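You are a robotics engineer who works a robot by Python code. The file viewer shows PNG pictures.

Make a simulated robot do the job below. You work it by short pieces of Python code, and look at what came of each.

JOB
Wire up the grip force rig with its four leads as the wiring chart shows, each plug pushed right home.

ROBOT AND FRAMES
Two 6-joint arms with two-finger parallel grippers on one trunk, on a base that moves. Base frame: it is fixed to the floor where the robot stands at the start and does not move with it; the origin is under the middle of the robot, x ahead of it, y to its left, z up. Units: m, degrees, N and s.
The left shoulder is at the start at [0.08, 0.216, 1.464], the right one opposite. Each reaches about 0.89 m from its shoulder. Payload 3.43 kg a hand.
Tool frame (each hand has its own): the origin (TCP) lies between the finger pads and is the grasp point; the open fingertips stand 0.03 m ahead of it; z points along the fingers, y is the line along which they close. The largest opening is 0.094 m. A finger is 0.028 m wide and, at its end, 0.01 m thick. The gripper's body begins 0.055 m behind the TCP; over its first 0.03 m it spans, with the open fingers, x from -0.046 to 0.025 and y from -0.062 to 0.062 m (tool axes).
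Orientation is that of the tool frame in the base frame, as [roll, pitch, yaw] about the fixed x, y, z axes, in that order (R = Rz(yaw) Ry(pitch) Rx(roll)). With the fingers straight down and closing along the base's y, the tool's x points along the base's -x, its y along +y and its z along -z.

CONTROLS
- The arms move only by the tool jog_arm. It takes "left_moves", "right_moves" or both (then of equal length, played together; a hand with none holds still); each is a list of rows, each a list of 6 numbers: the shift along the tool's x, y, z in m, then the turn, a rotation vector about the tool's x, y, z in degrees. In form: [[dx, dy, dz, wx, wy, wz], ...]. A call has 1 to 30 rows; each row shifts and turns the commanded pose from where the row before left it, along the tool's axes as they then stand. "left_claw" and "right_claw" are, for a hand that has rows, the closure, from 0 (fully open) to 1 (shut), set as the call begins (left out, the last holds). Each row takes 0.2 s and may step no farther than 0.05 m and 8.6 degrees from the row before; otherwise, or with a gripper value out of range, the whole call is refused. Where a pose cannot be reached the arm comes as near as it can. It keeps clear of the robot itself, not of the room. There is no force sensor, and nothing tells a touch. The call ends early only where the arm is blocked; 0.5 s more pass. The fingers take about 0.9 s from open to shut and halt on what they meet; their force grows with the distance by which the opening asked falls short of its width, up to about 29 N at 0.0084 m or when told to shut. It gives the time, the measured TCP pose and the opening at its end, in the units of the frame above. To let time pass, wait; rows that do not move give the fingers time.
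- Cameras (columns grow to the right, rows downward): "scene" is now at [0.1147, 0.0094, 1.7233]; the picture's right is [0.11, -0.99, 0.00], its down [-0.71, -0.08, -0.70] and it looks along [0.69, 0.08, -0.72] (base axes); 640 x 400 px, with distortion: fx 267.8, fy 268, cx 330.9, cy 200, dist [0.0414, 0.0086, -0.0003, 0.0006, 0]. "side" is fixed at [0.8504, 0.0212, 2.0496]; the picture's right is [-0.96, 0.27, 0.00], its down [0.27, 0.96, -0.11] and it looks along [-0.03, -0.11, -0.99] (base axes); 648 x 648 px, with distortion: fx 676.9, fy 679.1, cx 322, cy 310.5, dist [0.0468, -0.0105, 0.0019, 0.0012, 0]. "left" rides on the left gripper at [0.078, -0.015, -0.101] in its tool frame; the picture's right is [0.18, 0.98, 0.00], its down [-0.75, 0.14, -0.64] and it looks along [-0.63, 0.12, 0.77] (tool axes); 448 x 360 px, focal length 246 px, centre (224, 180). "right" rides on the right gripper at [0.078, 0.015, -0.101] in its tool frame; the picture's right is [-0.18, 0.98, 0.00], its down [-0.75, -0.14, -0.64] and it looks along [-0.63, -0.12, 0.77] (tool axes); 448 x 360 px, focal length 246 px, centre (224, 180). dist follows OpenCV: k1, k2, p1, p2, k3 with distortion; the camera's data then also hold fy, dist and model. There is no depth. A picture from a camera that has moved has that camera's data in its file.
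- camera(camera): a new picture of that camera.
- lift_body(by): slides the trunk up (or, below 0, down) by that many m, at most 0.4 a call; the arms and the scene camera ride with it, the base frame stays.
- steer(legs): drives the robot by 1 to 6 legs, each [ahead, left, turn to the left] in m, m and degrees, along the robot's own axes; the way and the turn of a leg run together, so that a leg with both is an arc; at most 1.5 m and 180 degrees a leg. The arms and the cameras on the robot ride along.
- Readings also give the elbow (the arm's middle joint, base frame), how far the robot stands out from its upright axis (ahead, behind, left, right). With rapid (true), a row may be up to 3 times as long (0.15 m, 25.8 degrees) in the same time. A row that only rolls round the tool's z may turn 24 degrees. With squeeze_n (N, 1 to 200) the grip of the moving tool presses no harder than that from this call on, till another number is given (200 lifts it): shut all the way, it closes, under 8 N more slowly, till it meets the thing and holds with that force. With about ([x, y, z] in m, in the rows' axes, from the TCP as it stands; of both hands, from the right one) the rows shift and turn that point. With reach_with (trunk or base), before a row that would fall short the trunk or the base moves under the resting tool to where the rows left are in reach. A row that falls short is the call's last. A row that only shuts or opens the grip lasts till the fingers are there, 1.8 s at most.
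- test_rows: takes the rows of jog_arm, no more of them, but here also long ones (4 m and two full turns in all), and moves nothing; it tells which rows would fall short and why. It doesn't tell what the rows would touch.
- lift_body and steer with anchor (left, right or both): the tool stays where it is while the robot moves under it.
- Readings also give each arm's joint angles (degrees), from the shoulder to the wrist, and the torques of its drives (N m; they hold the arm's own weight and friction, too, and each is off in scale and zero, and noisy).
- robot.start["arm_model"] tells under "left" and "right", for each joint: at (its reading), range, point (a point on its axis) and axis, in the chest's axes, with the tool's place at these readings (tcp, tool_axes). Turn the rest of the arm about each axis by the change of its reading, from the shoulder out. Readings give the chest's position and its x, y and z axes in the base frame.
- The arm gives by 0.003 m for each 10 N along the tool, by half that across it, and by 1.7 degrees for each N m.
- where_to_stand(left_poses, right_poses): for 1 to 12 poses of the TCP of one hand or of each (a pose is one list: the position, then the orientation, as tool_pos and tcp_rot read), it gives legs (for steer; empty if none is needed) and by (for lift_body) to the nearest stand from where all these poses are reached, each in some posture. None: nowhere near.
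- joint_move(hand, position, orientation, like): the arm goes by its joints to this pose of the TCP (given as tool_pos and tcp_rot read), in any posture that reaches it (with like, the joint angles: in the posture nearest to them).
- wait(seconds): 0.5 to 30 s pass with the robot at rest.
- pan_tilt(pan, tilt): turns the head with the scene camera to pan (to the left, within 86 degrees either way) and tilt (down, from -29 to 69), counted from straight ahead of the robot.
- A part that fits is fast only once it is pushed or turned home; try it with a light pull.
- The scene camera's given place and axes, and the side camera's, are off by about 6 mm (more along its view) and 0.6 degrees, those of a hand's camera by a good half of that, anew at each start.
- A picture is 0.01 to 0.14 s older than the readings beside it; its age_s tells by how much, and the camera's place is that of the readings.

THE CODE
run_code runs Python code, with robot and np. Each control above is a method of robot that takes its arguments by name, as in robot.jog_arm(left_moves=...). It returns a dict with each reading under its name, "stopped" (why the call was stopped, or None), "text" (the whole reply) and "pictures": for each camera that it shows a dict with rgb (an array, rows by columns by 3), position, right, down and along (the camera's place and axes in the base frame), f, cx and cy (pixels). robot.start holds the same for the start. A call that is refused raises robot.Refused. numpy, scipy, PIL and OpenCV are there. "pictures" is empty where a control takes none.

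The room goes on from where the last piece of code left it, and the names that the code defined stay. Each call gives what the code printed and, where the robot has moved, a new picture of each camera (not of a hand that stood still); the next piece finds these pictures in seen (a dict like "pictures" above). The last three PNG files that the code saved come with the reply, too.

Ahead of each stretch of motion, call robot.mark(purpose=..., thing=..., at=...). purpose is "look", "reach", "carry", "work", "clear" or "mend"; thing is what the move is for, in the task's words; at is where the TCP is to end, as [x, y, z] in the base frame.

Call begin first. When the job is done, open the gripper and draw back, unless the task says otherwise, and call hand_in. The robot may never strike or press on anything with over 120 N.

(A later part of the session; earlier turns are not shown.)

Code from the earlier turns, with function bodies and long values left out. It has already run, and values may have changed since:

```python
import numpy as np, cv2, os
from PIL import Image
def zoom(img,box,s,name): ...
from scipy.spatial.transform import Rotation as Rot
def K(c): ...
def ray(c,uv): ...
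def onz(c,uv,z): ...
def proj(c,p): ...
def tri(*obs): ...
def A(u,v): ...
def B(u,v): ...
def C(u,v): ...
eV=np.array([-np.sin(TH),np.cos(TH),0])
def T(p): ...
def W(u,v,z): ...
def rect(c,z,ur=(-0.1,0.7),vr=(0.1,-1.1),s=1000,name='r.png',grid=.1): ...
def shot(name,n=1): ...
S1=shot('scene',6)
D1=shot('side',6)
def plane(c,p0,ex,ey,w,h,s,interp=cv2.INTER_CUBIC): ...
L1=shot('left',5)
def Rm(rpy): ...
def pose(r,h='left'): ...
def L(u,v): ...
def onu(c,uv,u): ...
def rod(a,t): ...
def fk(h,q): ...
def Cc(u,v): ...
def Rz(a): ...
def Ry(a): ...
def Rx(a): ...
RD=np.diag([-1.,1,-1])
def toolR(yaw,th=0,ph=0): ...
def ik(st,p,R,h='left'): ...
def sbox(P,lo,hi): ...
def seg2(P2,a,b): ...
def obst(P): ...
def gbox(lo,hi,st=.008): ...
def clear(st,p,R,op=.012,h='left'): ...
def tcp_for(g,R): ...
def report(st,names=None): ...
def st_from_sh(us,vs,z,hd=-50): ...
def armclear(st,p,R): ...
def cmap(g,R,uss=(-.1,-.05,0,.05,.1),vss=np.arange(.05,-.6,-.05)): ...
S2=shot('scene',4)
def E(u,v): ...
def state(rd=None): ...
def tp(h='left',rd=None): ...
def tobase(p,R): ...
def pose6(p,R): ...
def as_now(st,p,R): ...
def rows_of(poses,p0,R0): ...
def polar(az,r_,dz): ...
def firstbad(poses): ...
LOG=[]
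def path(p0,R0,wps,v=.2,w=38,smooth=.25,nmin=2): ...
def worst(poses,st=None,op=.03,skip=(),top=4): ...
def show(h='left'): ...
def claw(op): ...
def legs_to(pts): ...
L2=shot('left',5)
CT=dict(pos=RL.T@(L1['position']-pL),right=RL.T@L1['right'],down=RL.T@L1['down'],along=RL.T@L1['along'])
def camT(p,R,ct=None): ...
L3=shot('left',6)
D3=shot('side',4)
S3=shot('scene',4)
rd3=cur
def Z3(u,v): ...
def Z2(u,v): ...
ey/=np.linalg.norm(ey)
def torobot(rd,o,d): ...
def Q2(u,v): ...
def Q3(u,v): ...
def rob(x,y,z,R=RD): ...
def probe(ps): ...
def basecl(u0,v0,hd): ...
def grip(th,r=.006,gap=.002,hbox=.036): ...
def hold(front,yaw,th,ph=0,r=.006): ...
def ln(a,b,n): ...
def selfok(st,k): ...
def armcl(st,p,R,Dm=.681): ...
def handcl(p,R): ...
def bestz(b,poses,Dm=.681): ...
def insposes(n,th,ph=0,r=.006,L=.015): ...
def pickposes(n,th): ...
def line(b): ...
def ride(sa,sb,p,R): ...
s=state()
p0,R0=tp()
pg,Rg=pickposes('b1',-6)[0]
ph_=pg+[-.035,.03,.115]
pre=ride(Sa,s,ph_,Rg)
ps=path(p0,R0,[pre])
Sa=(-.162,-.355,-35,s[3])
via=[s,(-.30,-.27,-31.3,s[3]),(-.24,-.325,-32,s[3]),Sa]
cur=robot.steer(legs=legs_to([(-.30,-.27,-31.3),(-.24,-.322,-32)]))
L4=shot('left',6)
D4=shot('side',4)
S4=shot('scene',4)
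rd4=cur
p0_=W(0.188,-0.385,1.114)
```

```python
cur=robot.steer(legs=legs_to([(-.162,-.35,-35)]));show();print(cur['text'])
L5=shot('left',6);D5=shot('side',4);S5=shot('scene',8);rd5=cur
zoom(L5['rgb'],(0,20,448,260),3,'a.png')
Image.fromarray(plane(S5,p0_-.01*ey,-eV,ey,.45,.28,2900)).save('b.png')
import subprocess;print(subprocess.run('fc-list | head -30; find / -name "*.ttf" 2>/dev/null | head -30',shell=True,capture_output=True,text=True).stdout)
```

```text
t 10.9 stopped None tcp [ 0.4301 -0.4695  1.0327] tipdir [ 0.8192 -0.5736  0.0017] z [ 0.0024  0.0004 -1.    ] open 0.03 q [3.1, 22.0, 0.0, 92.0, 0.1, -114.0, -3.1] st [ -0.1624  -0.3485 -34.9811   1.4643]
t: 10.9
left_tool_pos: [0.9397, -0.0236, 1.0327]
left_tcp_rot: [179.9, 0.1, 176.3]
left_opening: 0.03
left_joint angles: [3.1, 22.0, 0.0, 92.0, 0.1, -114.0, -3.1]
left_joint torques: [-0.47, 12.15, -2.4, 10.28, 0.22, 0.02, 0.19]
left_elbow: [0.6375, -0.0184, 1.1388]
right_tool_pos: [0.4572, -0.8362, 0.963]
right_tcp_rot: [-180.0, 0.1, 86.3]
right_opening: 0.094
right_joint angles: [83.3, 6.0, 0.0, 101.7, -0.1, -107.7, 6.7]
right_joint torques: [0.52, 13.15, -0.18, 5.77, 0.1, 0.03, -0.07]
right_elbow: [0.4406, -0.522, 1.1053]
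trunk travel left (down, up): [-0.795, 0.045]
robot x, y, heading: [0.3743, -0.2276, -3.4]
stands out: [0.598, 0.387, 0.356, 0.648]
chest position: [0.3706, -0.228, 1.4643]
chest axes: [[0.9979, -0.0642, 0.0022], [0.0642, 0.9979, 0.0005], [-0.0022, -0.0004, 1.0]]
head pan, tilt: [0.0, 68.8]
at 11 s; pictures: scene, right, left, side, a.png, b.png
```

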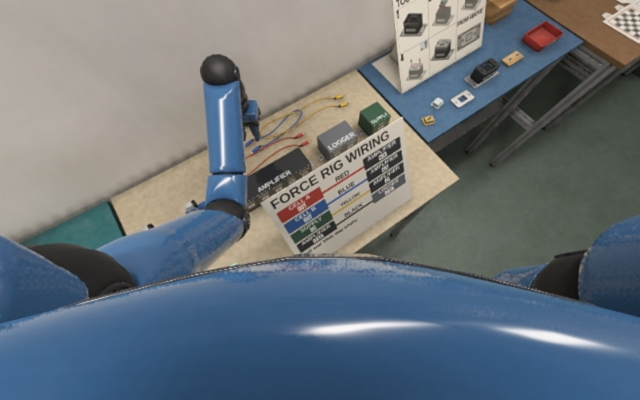

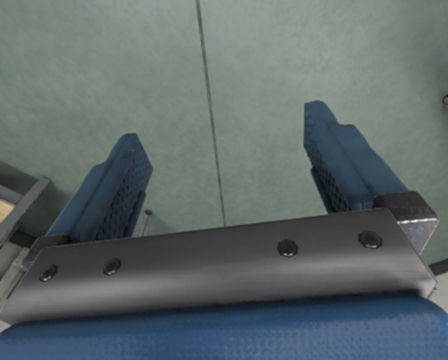

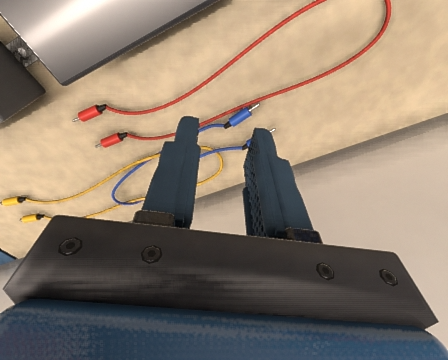

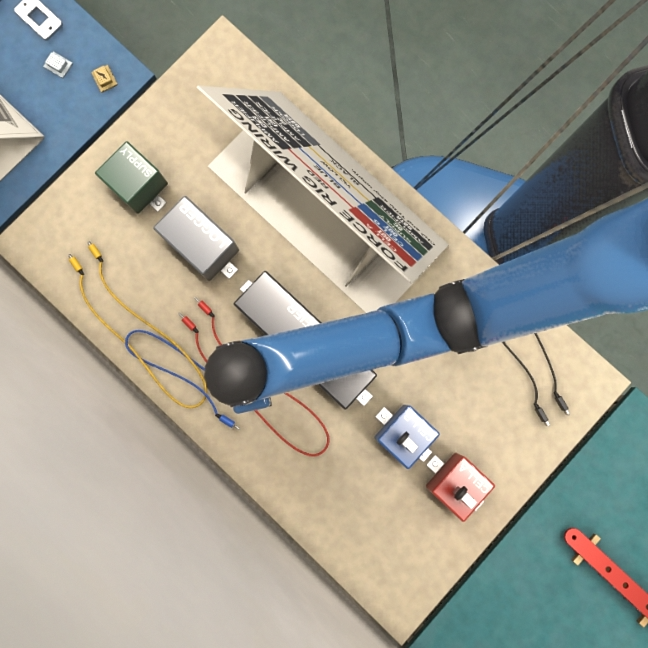

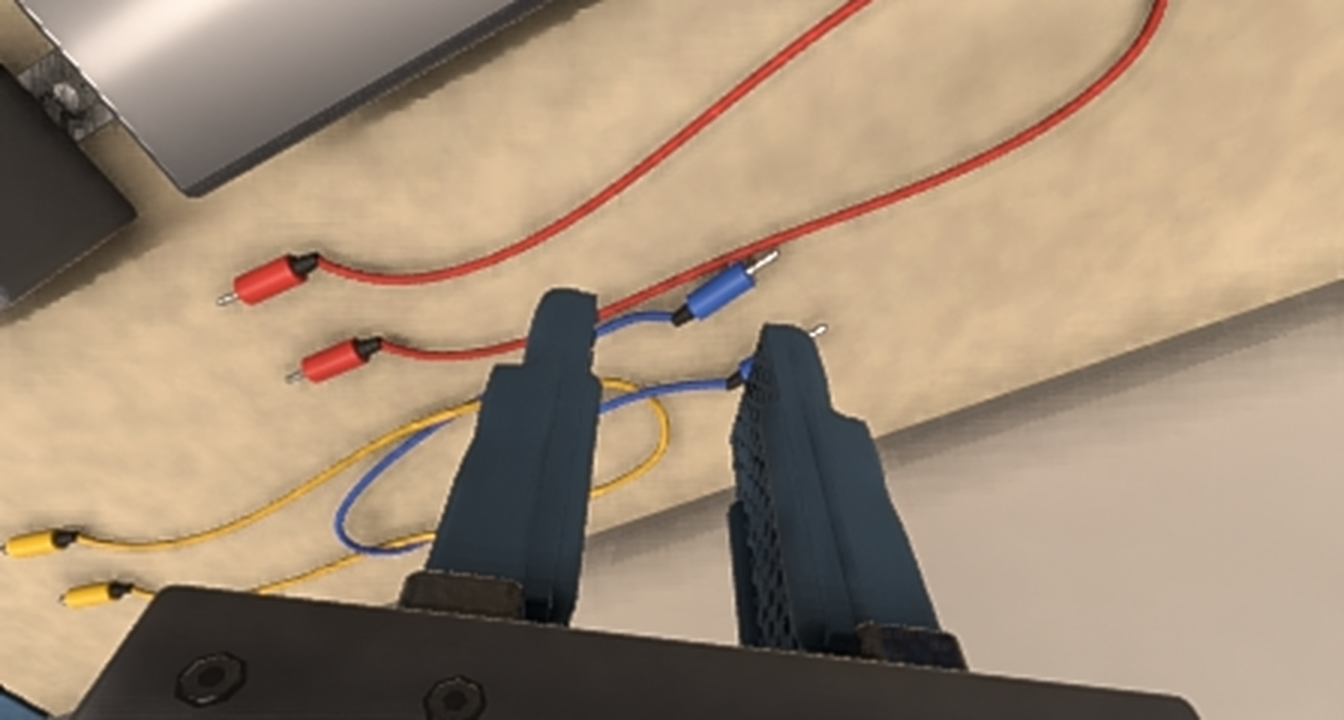

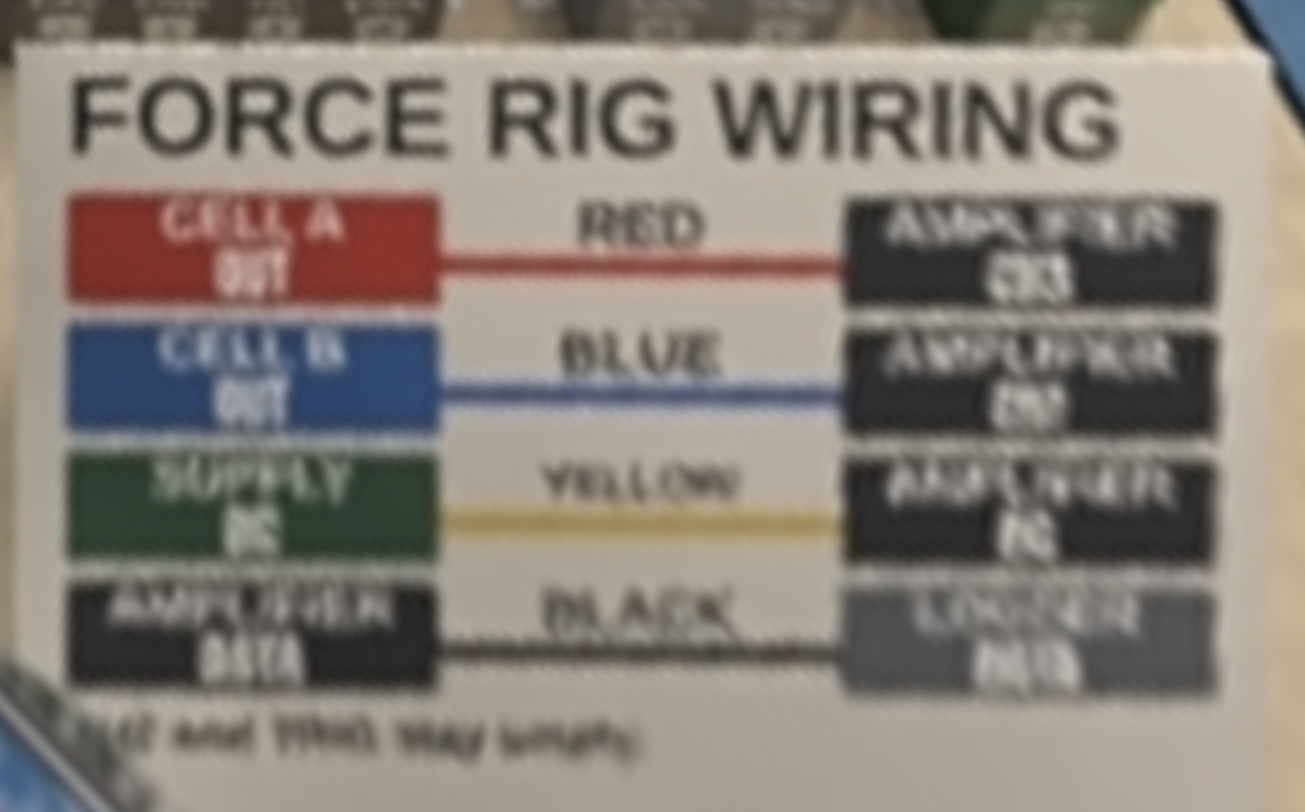

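```python
SC=4000;Wc,Hc=.45,.24
def chartmap(c,H=np.eye(3)):
    X,Y=np.meshgrid(np.arange(int(Wc*SC)),np.arange(int(Hc*SC)))
    q=np.stack([X,Y,np.ones_like(X)],-1)@H.T;X=q[...,0]/q[...,2]/SC;Y=q[...,1]/q[...,2]/SC
    pts=p0_-.01*ey-X[...,None]*eV+Y[...,None]*ey
    return proj(c,pts.reshape(-1,3)).reshape(X.shape+(2,)).astype(np.float32)
def gray(c): return c['rgb'].astype(np.float32).mean(2)
views=[S5,S4,S3,S2,S1,D1,D3,D5,seen['scene']][:8]
def rm(c,m): return cv2.remap(gray(c),m[...,0],m[...,1],cv2.INTER_CUBIC)
ref=rm(S4,chartmap(S4));mask=np.zeros(ref.shape,np.uint8);mask[80:900,700:1720]=1;mask[80:660,90:700]=1
maps=[]
for c in views:
    a=rm(c,chartmap(c));H=np.eye(3,dtype=np.float32)
    for sg in(14,5):
        cc,H=cv2.findTransformECC(cv2.GaussianBlur(ref,(0,0),sg),cv2.GaussianBlur(a,(0,0),sg),H,cv2.MOTION_HOMOGRAPHY,(3,60,1e-6),mask,1)
    print(round(cc,3));maps.append(chartmap(c,H))
from scipy import sparse
from scipy.sparse.linalg import lsqr
def sr(box,idx,sig=.55,lam=.03,d=3):
    x0,y0,x1,y1=box;As=[];bs=[]
    for i in idx:
        m=maps[i][y0:y1:d,x0:x1:d];h,w=m.shape[:2];uv=m.reshape(-1,2);g=gray(views[i])
        rows=[];cols=[];vals=[]
        for du in range(-2,3):
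            for dv in range(-2,3):
                px=np.round(uv).astype(int)+[du,dv];wt=np.exp(-((px-uv)**2).sum(1)/2/sig**2)
                rows.append(px[:,1]*1000+px[:,0]);cols.append(np.arange(len(uv)));vals.append(wt)
        rows=np.concatenate(rows);un,inv=np.unique(rows,return_inverse=True)
        A_=sparse.csr_matrix((np.concatenate(vals),(inv,np.concatenate(cols))));sm=np.array(A_.sum(1)).ravel();ok=sm>.85*np.percentile(sm,80)
        b=g[un[ok]//1000,un[ok]%1000];b=(b-b.mean())/b.std();As.append(sparse.diags(1/sm[ok])@A_[ok]);bs.append(b)
    Dx=sparse.kron(sparse.eye(h),sparse.diags([-1,1],[0,1],(w-1,w)));Dy=sparse.kron(sparse.diags([-1,1],[0,1],(h-1,h)),sparse.eye(w))
    x=lsqr(sparse.vstack(As+[lam*Dx,lam*Dy]),np.concatenate(bs+[np.zeros(Dx.shape[0]+Dy.shape[0])]),iter_lim=300)[0].reshape(h,w)
    x=np.clip((x-np.percentile(x,2))/(np.percentile(x,99.5)-np.percentile(x,2)),0,1);return cv2.resize((x*255).astype(np.uint8),None,fx=d*2,fy=d*2,interpolation=cv2.INTER_CUBIC)
a=sr((1170,250,1690,620),[0,1,2,3,4],lam=.12);b=sr((1170,250,1690,620),[0,1,2,3,4,5],lam=.12)
Image.fromarray(np.hstack([a,b])).save('a.png')
Hc=.28;SCm=maps
maps=[]
for c in views:
    a=rm(c,chartmap(c))[:ref.shape[0]];H=np.eye(3,dtype=np.float32)
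    for sg in(14,5):
        cc,H=cv2.findTransformECC(cv2.GaussianBlur(ref,(0,0),sg),cv2.GaussianBlur(a,(0,0),sg),H,cv2.MOTION_HOMOGRAPHY,(3,60,1e-6),mask,1)
    maps.append(chartmap(c,H))
Image.fromarray(sr((50,950,750,1080),[1,2,4,5],lam=.12)).save('b.png')
```

```text
0.992
1.0
0.988
0.977
0.976
0.963
0.968
0.962
at 11 s; pictures: b.png
```

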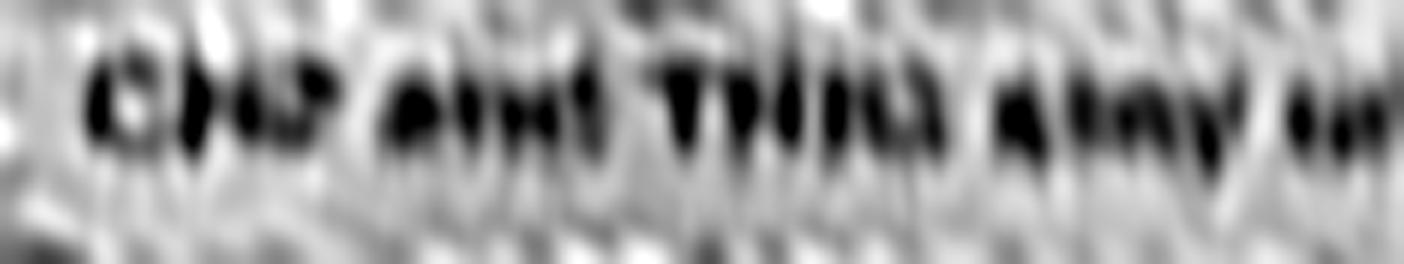

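View /workdir/runs/start0/a.png

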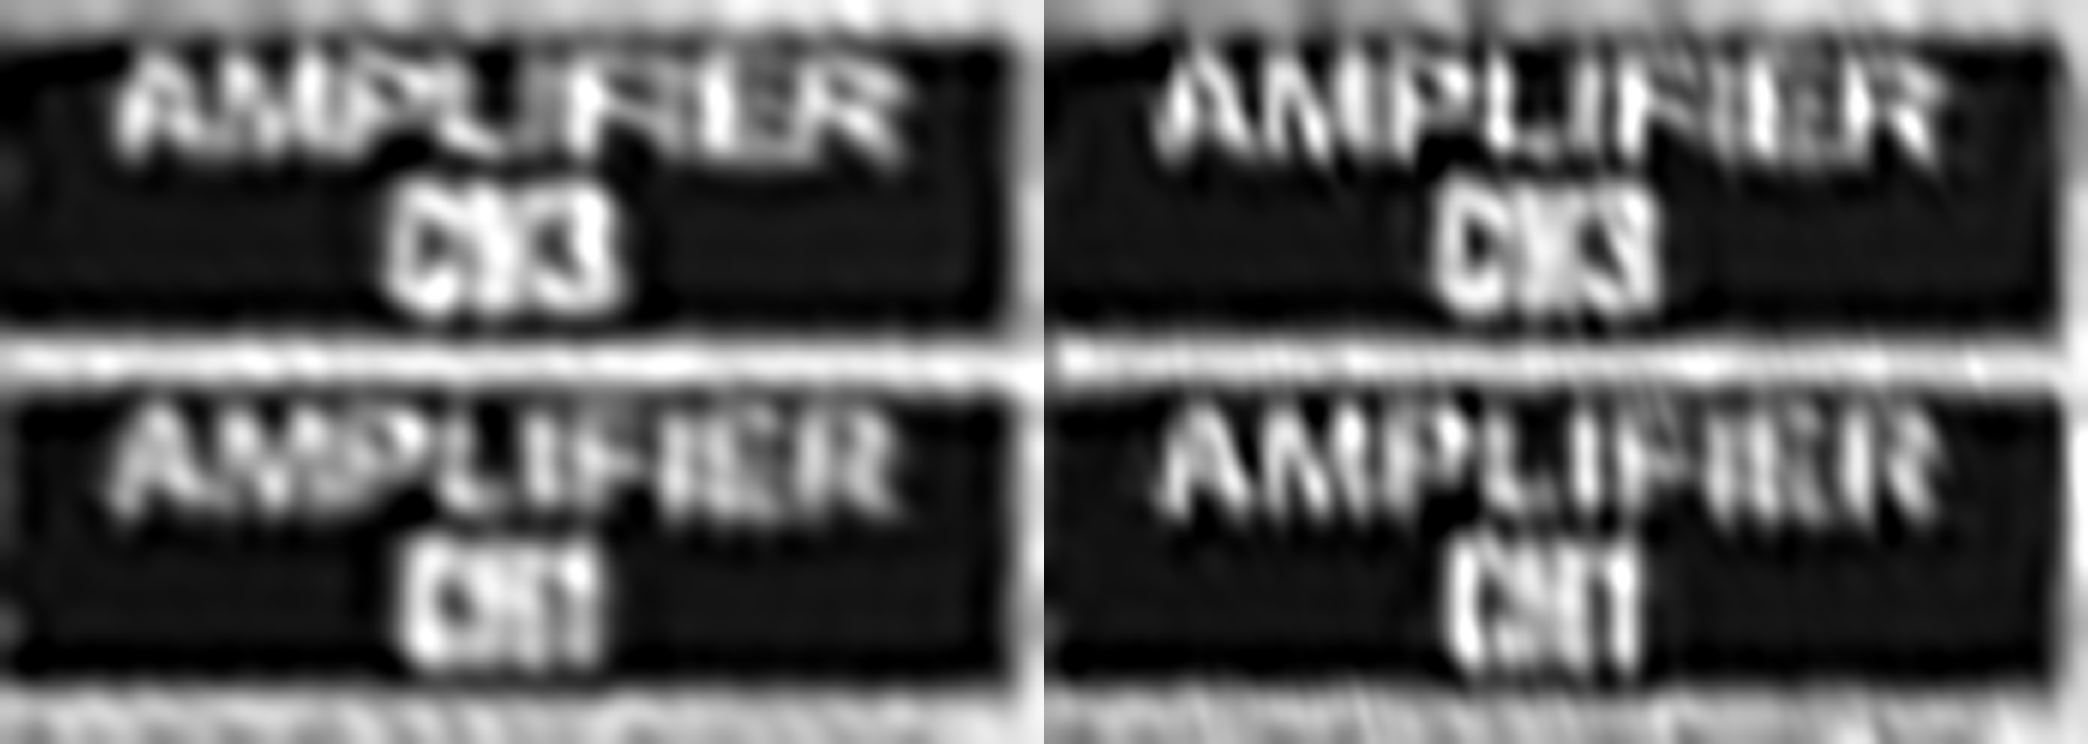

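```python
def Z5(u,v): return (u/3-.33,20+v/3-.33)
for n,uv in dict(b1tip=(827,327),b1tail=(728,384),b2tip=(778,253),b2tail=(673,320),r2tip=(219,301),r1tip=(287,379),wall1=(1340,285),wall2=(600,535)).items(): print(n,T(onz(L5,Z5(*uv),.853 if n[0]!='w' else .847)),T(onz(L5,Z5(*uv),.86)))
CMD=list(tp())
VIEWS=[(L1,robot.start,'L1'),(L2,robot.start,'L2'),(L3,rd3,'L3'),(L4,rd4,'L4'),(L5,rd5,'L5')]
def plan(wps,op=.03,skip=(),**k):
    ps=path(CMD[0],CMD[1],wps,**k);worst(ps,op=op,skip=skip)
    print(robot.test_rows(left_moves=rows_of(ps[:30],*CMD))['text'][:300]);return ps
def run(ps,op=None,**k):
    global cur
    for i in range(0,len(ps),30):
        part=ps[i:i+30];kw=dict(k)
        if op is not None: kw['left_claw']=claw(op)
        cur=robot.jog_arm(left_moves=rows_of(part,*CMD),**kw);CMD[:]=part[-1]
        LOG.append((CMD[0].copy(),CMD[1].copy(),{a:b for a,b in cur.items() if a!='pictures'}))
        if cur['stopped']: print('STOPPED',cur['stopped']);break
    p,R=tp();print('t',cur['t'],'cmd',CMD[0],'meas-cmd mm',((p-CMD[0])*1000).round(1),'rot',Rot.from_matrix(R@CMD[1].T).as_rotvec(degrees=True).round(2),'open',cur['left_opening'],'\n q',cur['left_joint angles'],'tq',cur['left_joint torques'],'st',np.array(state()))
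def mark(pu,th,p): robot.mark(purpose=pu,thing=th,at=[round(float(x),4) for x in W(*p)])
def look(name,n=6):
    c=shot('left',n);c['cmd']=(CMD[0].copy(),CMD[1].copy());c['rd']={a:b for a,b in cur.items() if a!='pictures'};VIEWS.append((c,c['rd'],name));return c
pg,Rg=pickposes('b1',-6)[0]
ps=plan([(pg+[-.02,.01,.085],Rg)])
```

```text
b1tip [ 0.5222 -0.441   0.853 ] [ 0.5182 -0.4409  0.86  ]
b1tail [ 0.5314 -0.4895  0.853 ] [ 0.5271 -0.4882  0.86  ]
b2tip [ 0.4831 -0.4492  0.853 ] [ 0.48   -0.4489  0.86  ]
b2tail [ 0.4926 -0.4989  0.853 ] [ 0.4892 -0.4973  0.86  ]
r2tip [ 0.4077 -0.6657  0.853 ] [ 0.4065 -0.66    0.86  ]
r1tip [ 0.4483 -0.6671  0.853 ] [ 0.4461 -0.6614  0.86  ]
wall1 [ 0.5944 -0.2422  0.847 ] [ 0.5837 -0.2511  0.86  ]
wall2 [ 0.5957 -0.5887  0.847 ] [ 0.5849 -0.5819  0.86  ]
n 20 Dmax 0.632 qmin [   3.   22.   57.   -5. -114.   -1.] qmax [  6.  35.  92.  -0. -97. 129.]
   [('body', 'wall', 0.0176, 19), ('fore', 'chart', 0.028, 0), ('cam', 'wall', 0.029, 19), ('upper', 'chart', 0.033, 8)]
every row is in reach
at 11 s; pictures: scene, side
```

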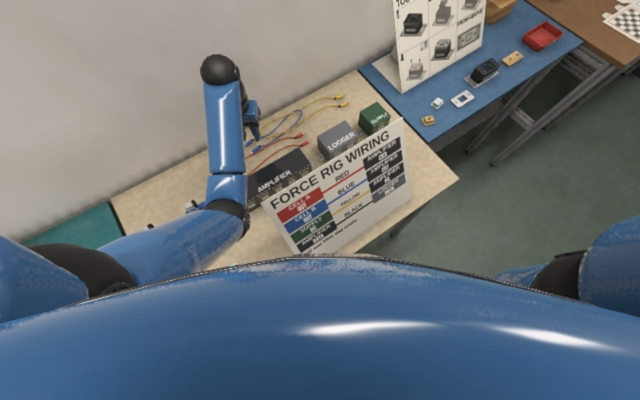

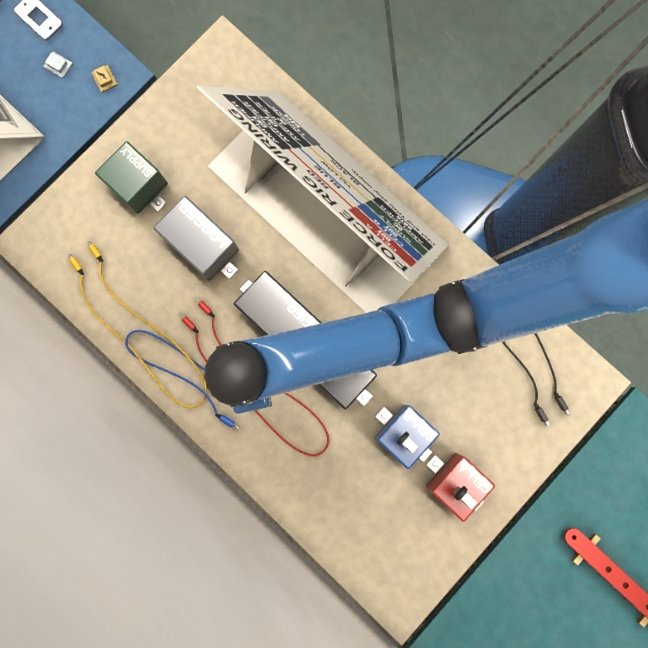

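```python
CMD[:]=[np.array([.4305,-.4695,1.0316]),Rz(-35.)@RD]
pg,Rg=hold((.525,-.456,.853),101,-6)
ps=path(CMD[0],CMD[1],[(pg+[-.017,.005,.085],Rg)])
mark('reach','blue lead, first plug',pg)
run(ps)
L6=look('L6');D6=shot('side',4)
zoom(L6['rgb'],(0,0,448,260),3,'h1.png');
```

```text
t 15.4 cmd [ 0.5116 -0.4697  0.9643] meas-cmd mm [ 1.1 -0.6 -0.6] rot [0.08 0.12 0.11] open 0.03 
 q [5.8, 35.4, 0.0, 57.4, -4.6, -96.7, 129.9] tq [-0.59, 15.15, -2.25, 10.83, 0.13, -0.15, 0.07] st [ -0.1596  -0.3498 -34.9693   1.4627]
at 15 s; pictures: scene, left, side, h1.png
```

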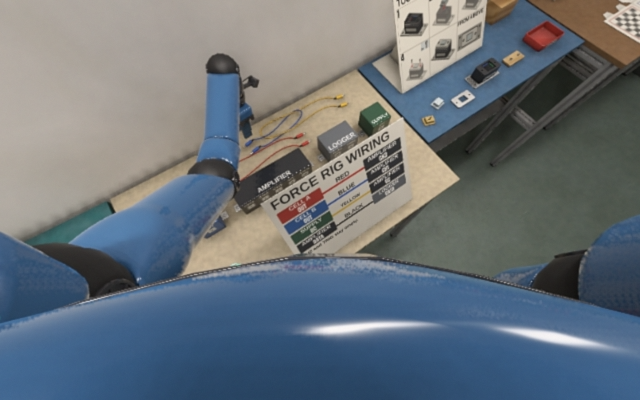

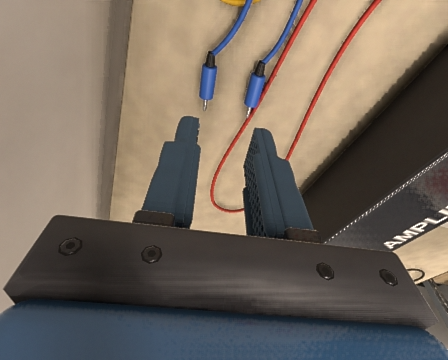

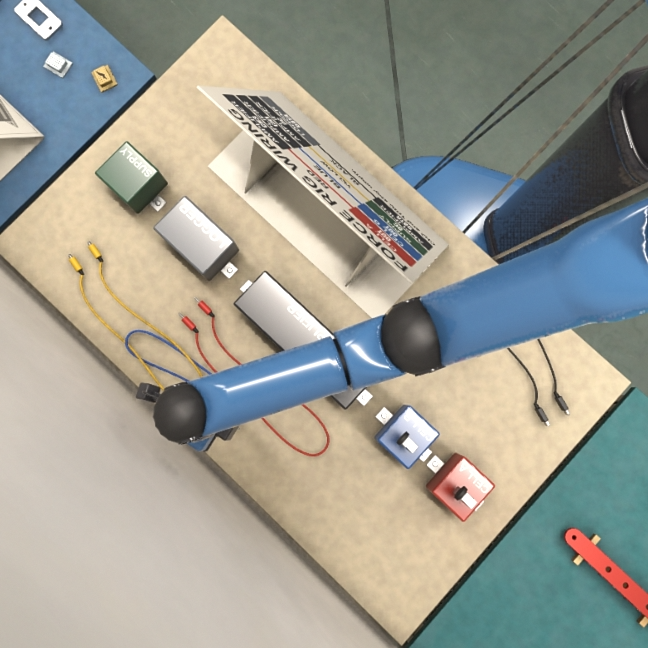

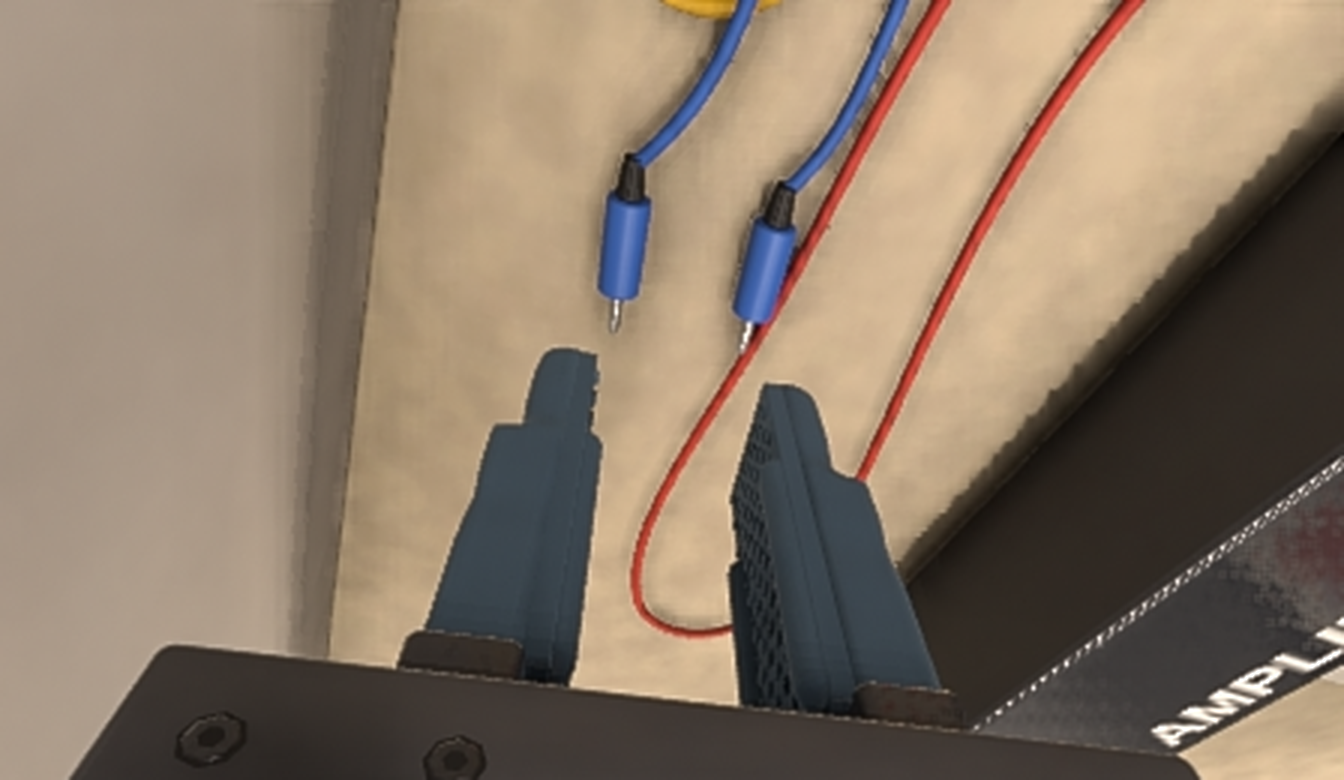

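```python
NP=[0]
def crop(c,box,s=10,g=1.,step=10):
    x0,y0,x1,y1=box;img=c['rgb'] if isinstance(c,dict) else c
    im=cv2.resize(img[y0:y1,x0:x1],None,fx=s,fy=s,interpolation=cv2.INTER_CUBIC);im=np.ascontiguousarray((255*(im/255.)**(1/g)).astype(np.uint8))
    for x in range(-(-x0//step)*step,x1,step):
        X=int((x-x0+.5)*s);cv2.line(im,(X,0),(X,6),(255,255,0),1);cv2.putText(im,str(x),(X-12,18),0,.38,(255,255,0),1)
        for y in range(-(-y0//step)*step,y1,step): cv2.circle(im,(X,int((y-y0+.5)*s)),1,(255,255,0),-1)
    for y in range(-(-y0//step)*step,y1,step):
        Y=int((y-y0+.5)*s);cv2.line(im,(0,Y),(6,Y),(255,255,0),1);cv2.putText(im,str(y),(8,Y+4),0,.38,(255,255,0),1)
    return im
def save(*ims,ax=1):
    n=max(i.shape[1-ax] for i in ims);ims=[np.pad(i,[(0,n-i.shape[0]) if ax==1 else (0,0),(0,n-i.shape[1]) if ax==0 else (0,0),(0,0)]) for i in ims]
    NP[0]+=1;Image.fromarray(np.concatenate(ims,ax)).save('p%03d.png'%NP[0])
save(crop(L1,(105,100,155,180),12,1.6),crop(L1,(285,125,335,205),12,1.6))
save(crop(L6,(165,105,215,185),12,1.6),crop(L6,(238,118,288,198),12,1.6))
save(crop(L6,(40,205,170,270),10,1.8),crop(L6,(305,240,435,305),10,1.8),ax=0)
```

```text
at 15 s; pictures: p001.png, p002.png, p003.png
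```

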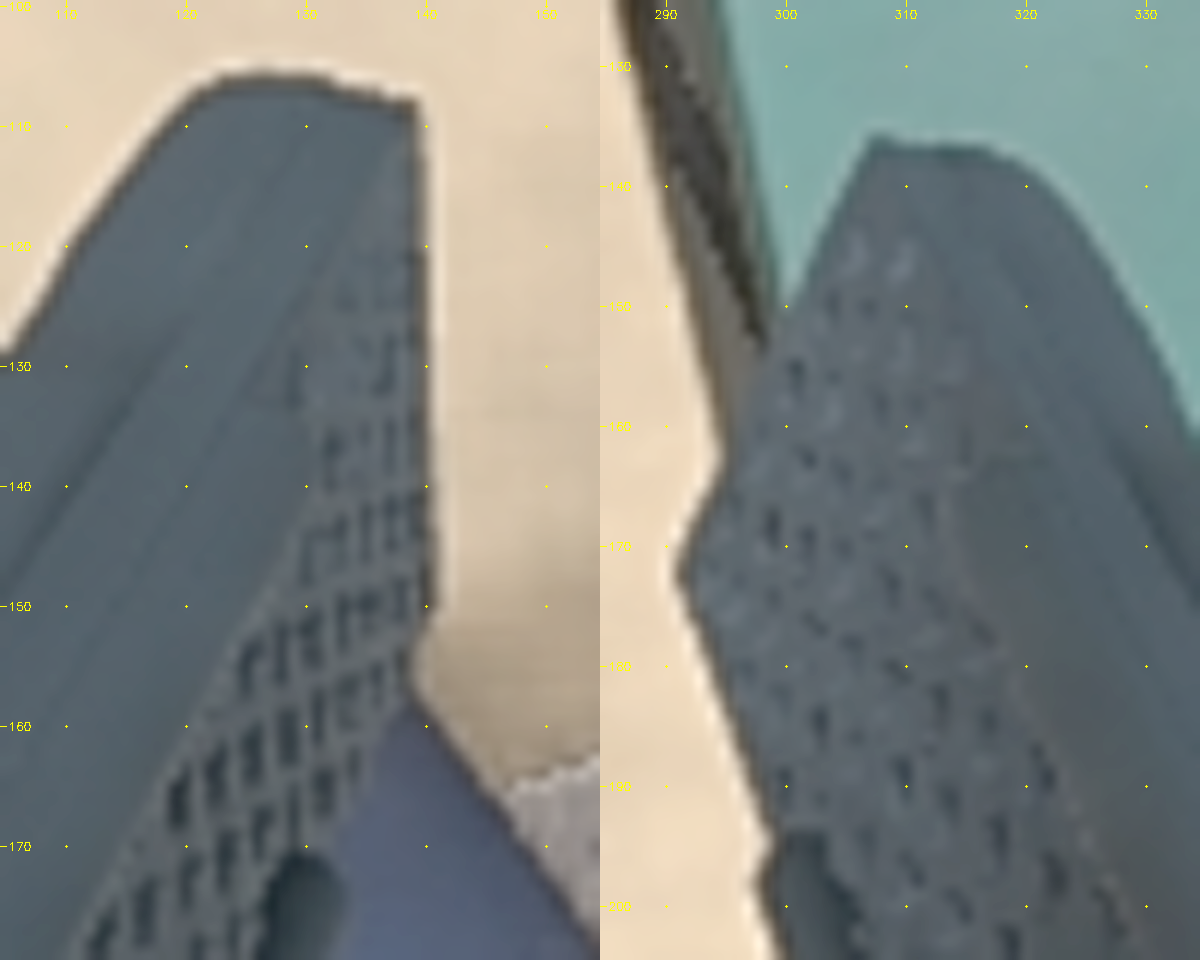

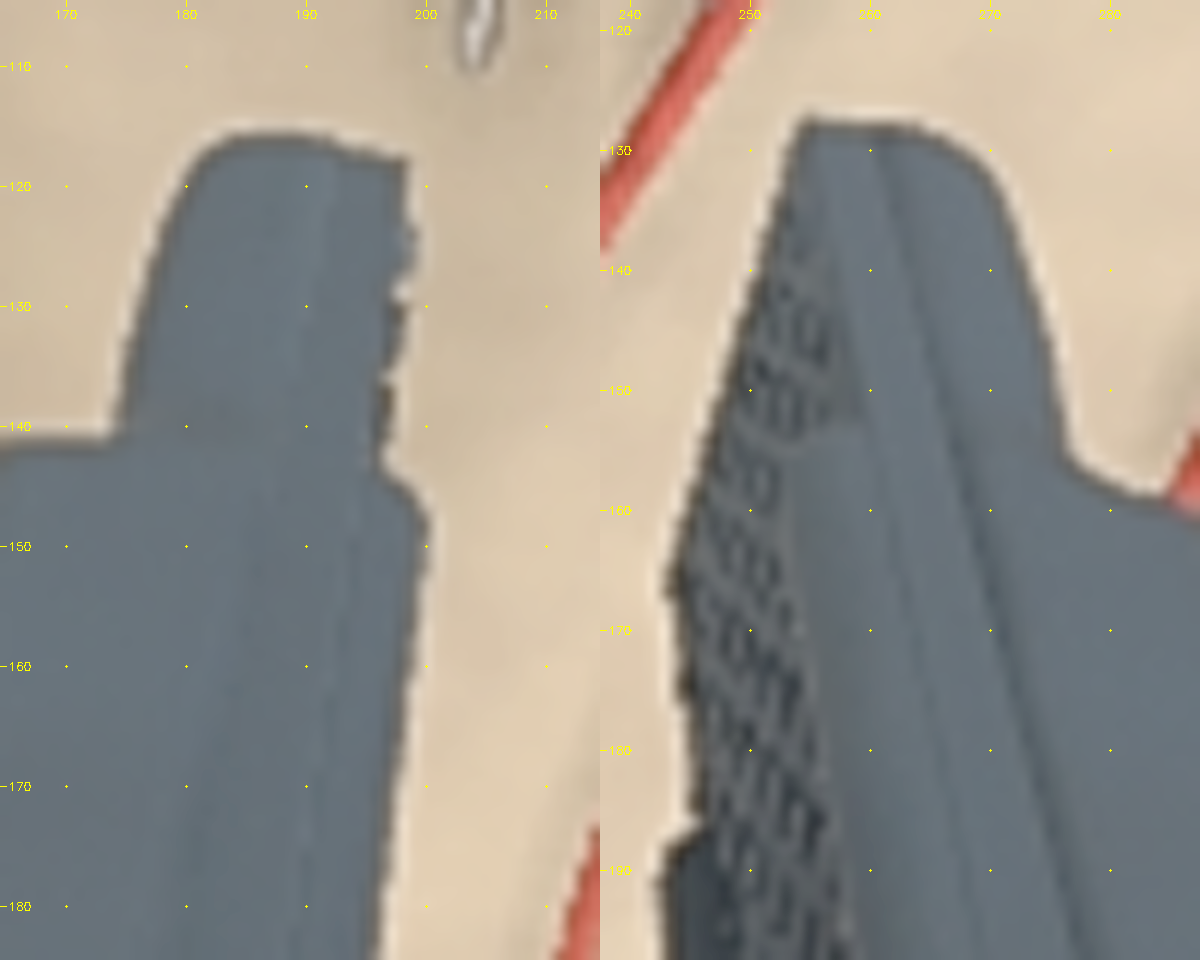

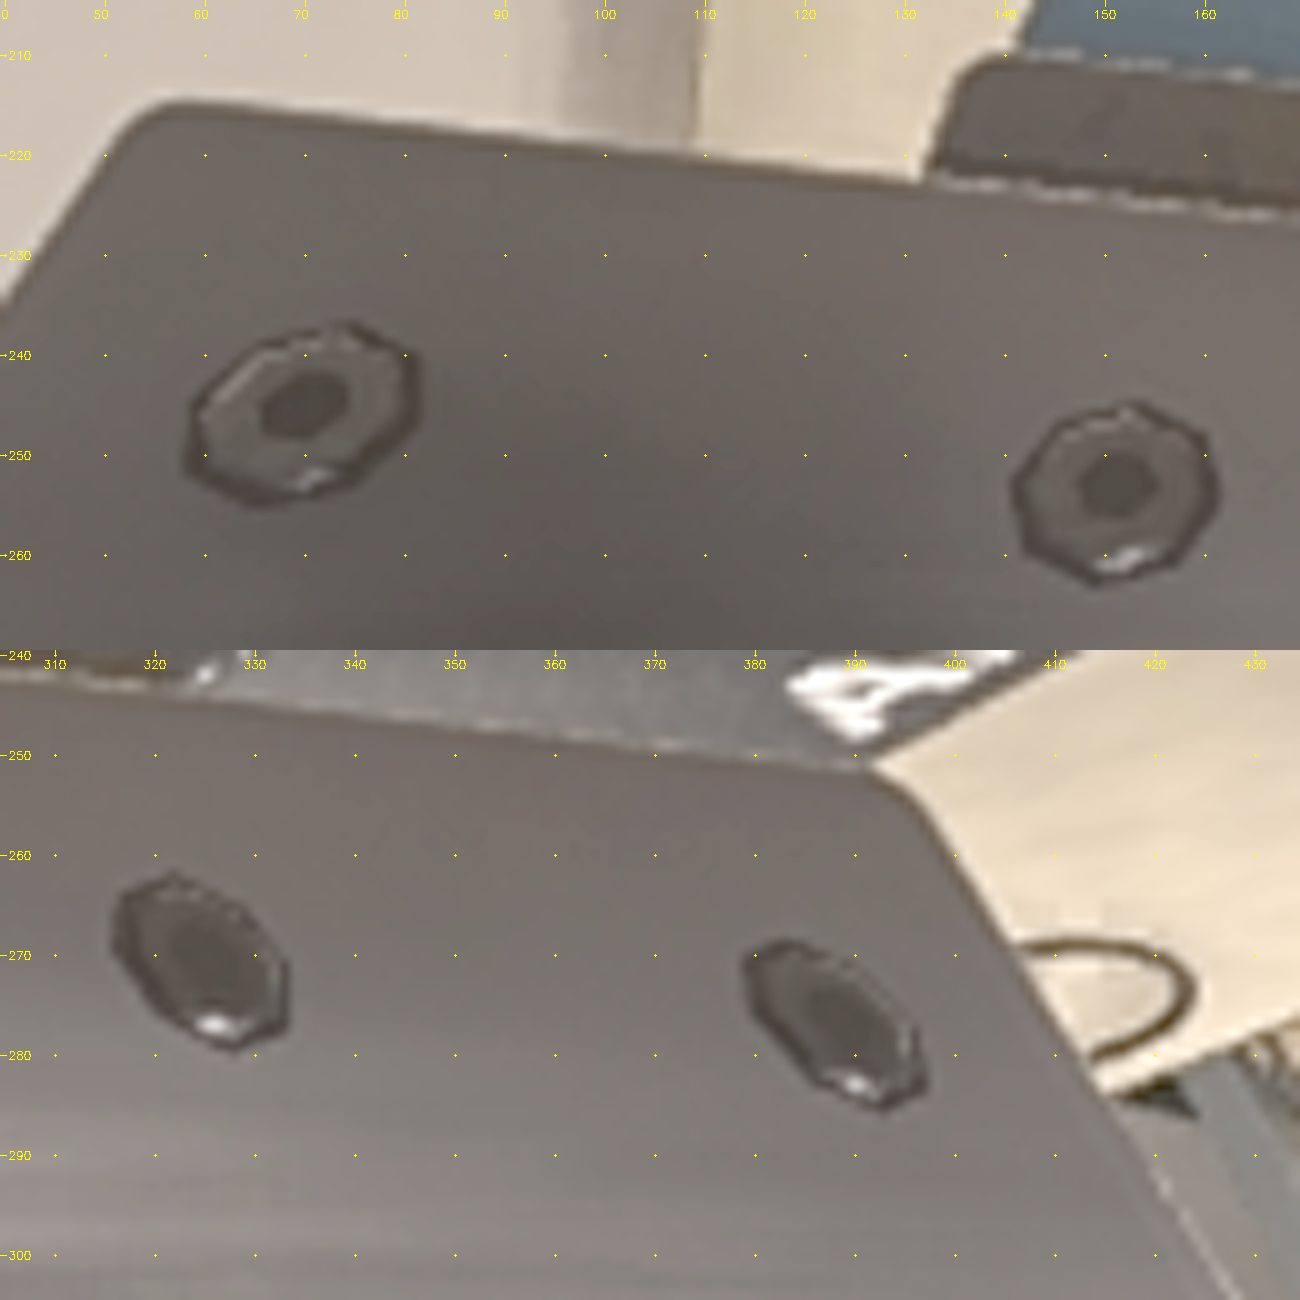

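```python
from scipy.optimize import least_squares
CP0=np.array([.078,-.015,-.101]);CP0=CT['pos'].copy();CR0=np.stack([CT['right'],CT['down'],CT['along']],1);U_,_,V_=np.linalg.svd(CR0);CR0=U_@V_
def pj(pos,Rc,X,f=246.4):
    q=(np.atleast_2d(X)-pos)@Rc;return q[:,:2]/q[:,2:]*f+[223.5,179.5]
def gripres(pos,Rc,g):
    xn,xf,zt,dy,sx,sz,y1,y2=g
    X=[(xn,-.04705-dy,zt),(xf,-.04705-dy,zt),(xn,.04705+dy,zt),(xf,.04705+dy,zt),(xn,-.015-dy,zt),(xn,.015+dy,zt),(xf,.015+dy,zt),(sx,-y2,sz),(sx,-y1,sz),(sx,y1,sz),(sx,y2,sz)]
    uv=np.array([(139.4,107.8),(140.9,149.5),(307.2,135.6),(290.8,172.3),(198.4,117.5),(254.2,127.),(243.1,165.2),(70,245),(151.2,253),(325.3,270.6),(389.1,276.8)])
    return np.r_[((pj(pos,Rc,np.array(X))-uv)/.3).ravel(),(xn+xf)/.0003,(zt-.03)/.0005,(sx-.026)/.003]
G0=np.array([.014,-.014,.03,0,.026,-.062,.022,.042])
def f(x): return np.r_[gripres(CP0+x[:3],Rot.from_rotvec(x[3:6]).as_matrix()@CR0,x[6:]),x[:3]/.003,x[3:6]/np.radians(.35)]
o=least_squares(f,np.r_[np.zeros(6),G0],x_scale=1e-3);x=o.x;cov=np.linalg.inv(o.jac.T@o.jac)
print(x[:3]*1000,np.degrees(x[3:6]),x[6:]*1000,o.cost);print(np.sqrt(np.diag(cov))*1000);print((f(x)[:22]*.3).round(2))
save(crop(L6,(190,40,275,125),12))
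save(crop(L5,(215,92,285,157),10),crop(L5,(65,95,135,160),10))
save(crop(L4,(195,160,255,205),10),crop(L4,(65,155,135,200),10))
```

```text
[-0.891   1.1289  3.2924] [-0.1083  0.1107  0.1142] [ 13.734  -13.731   29.9085   1.0361  26.2892 -65.385   20.9307  38.1928] 2.8999906024426982
[0.7804 0.3529 0.8244 1.6397 5.4185 1.8882 0.182  0.1842 0.4935 0.1597 0.8813 0.7905 0.3107 0.5507]
[-0.02 -0.16  0.    0.35  0.01  0.22 -0.12 -0.24  0.    0.05  0.09 -0.06  0.06 -0.19 -0.   -0.09  0.01  0.05  0.02 -0.07 -0.03  0.12]
at 15 s; pictures: p004.png, p005.png, p006.png
```

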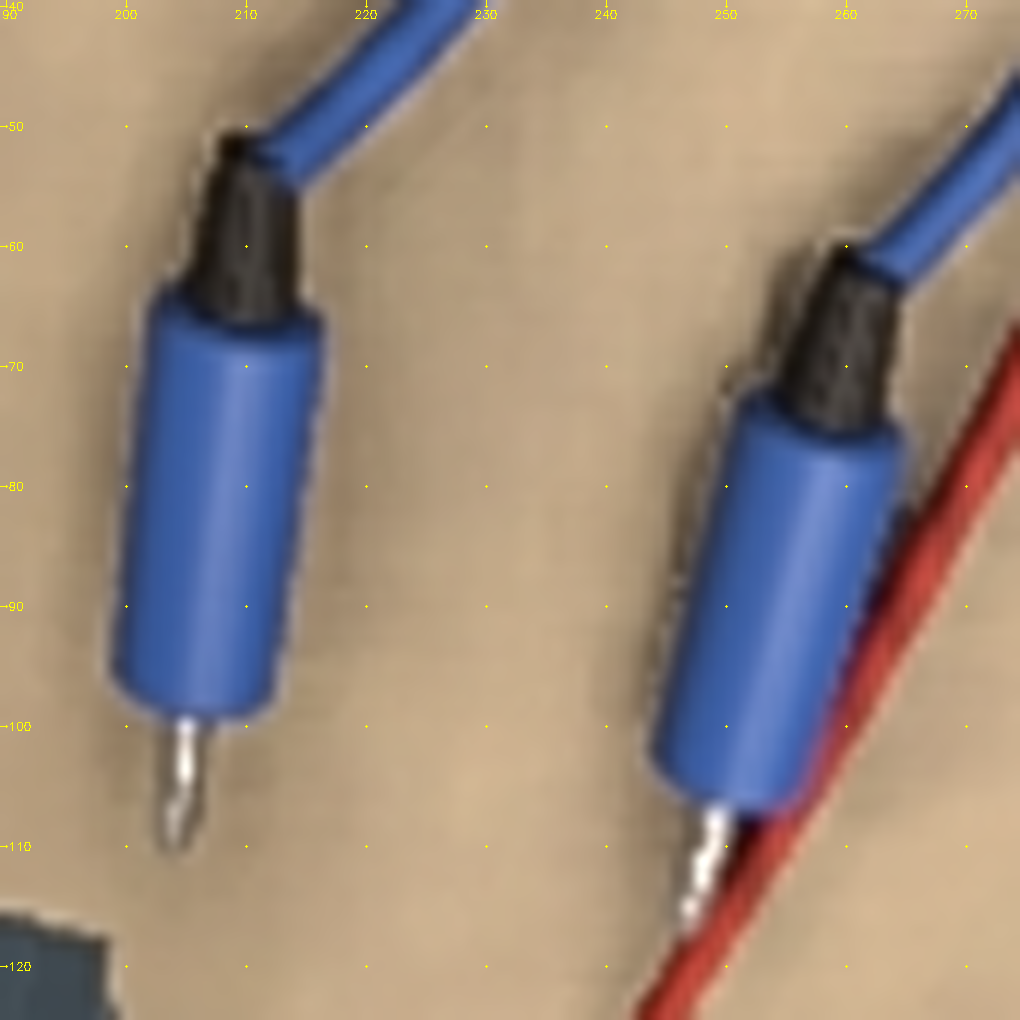

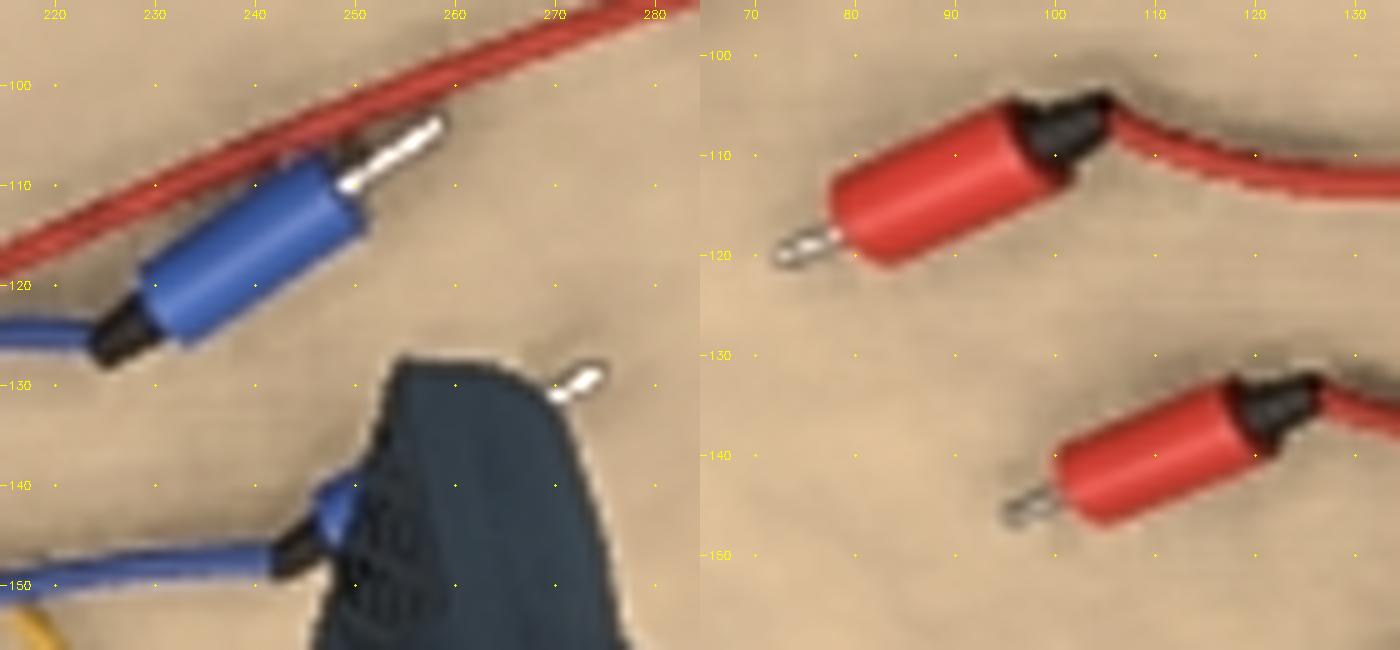

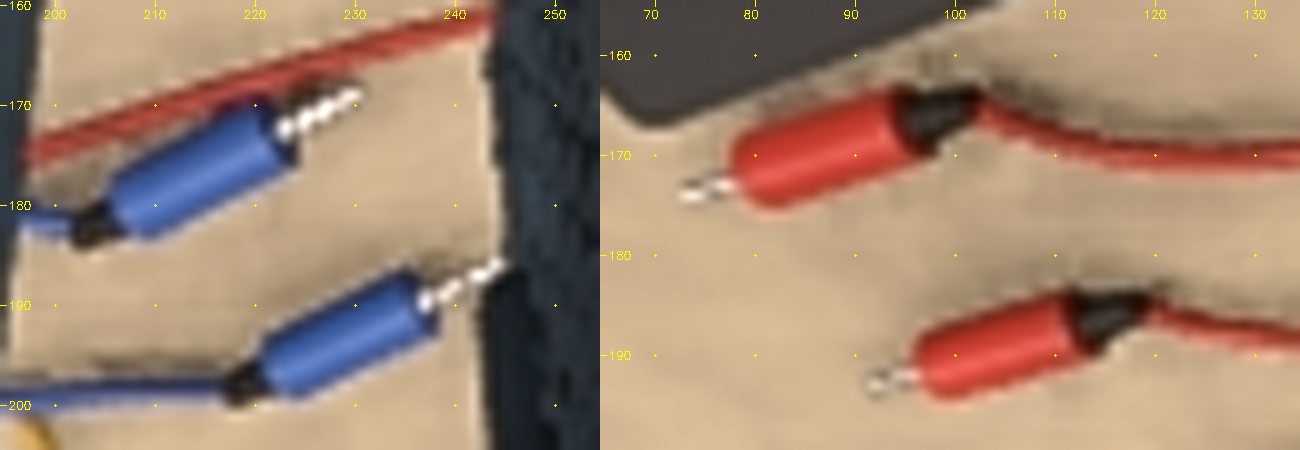

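```python
save(crop(L1,(140,115,255,185),11))
save(crop(L3,(195,75,335,160),9),crop(L3,(330,30,448,115),9),ax=0)
save(crop(L2,(0,140,165,230),8,1.3),crop(L3,(0,125,175,215),8,1.3),ax=0)
```

```text
at 15 s; pictures: p007.png, p008.png, p009.png
```

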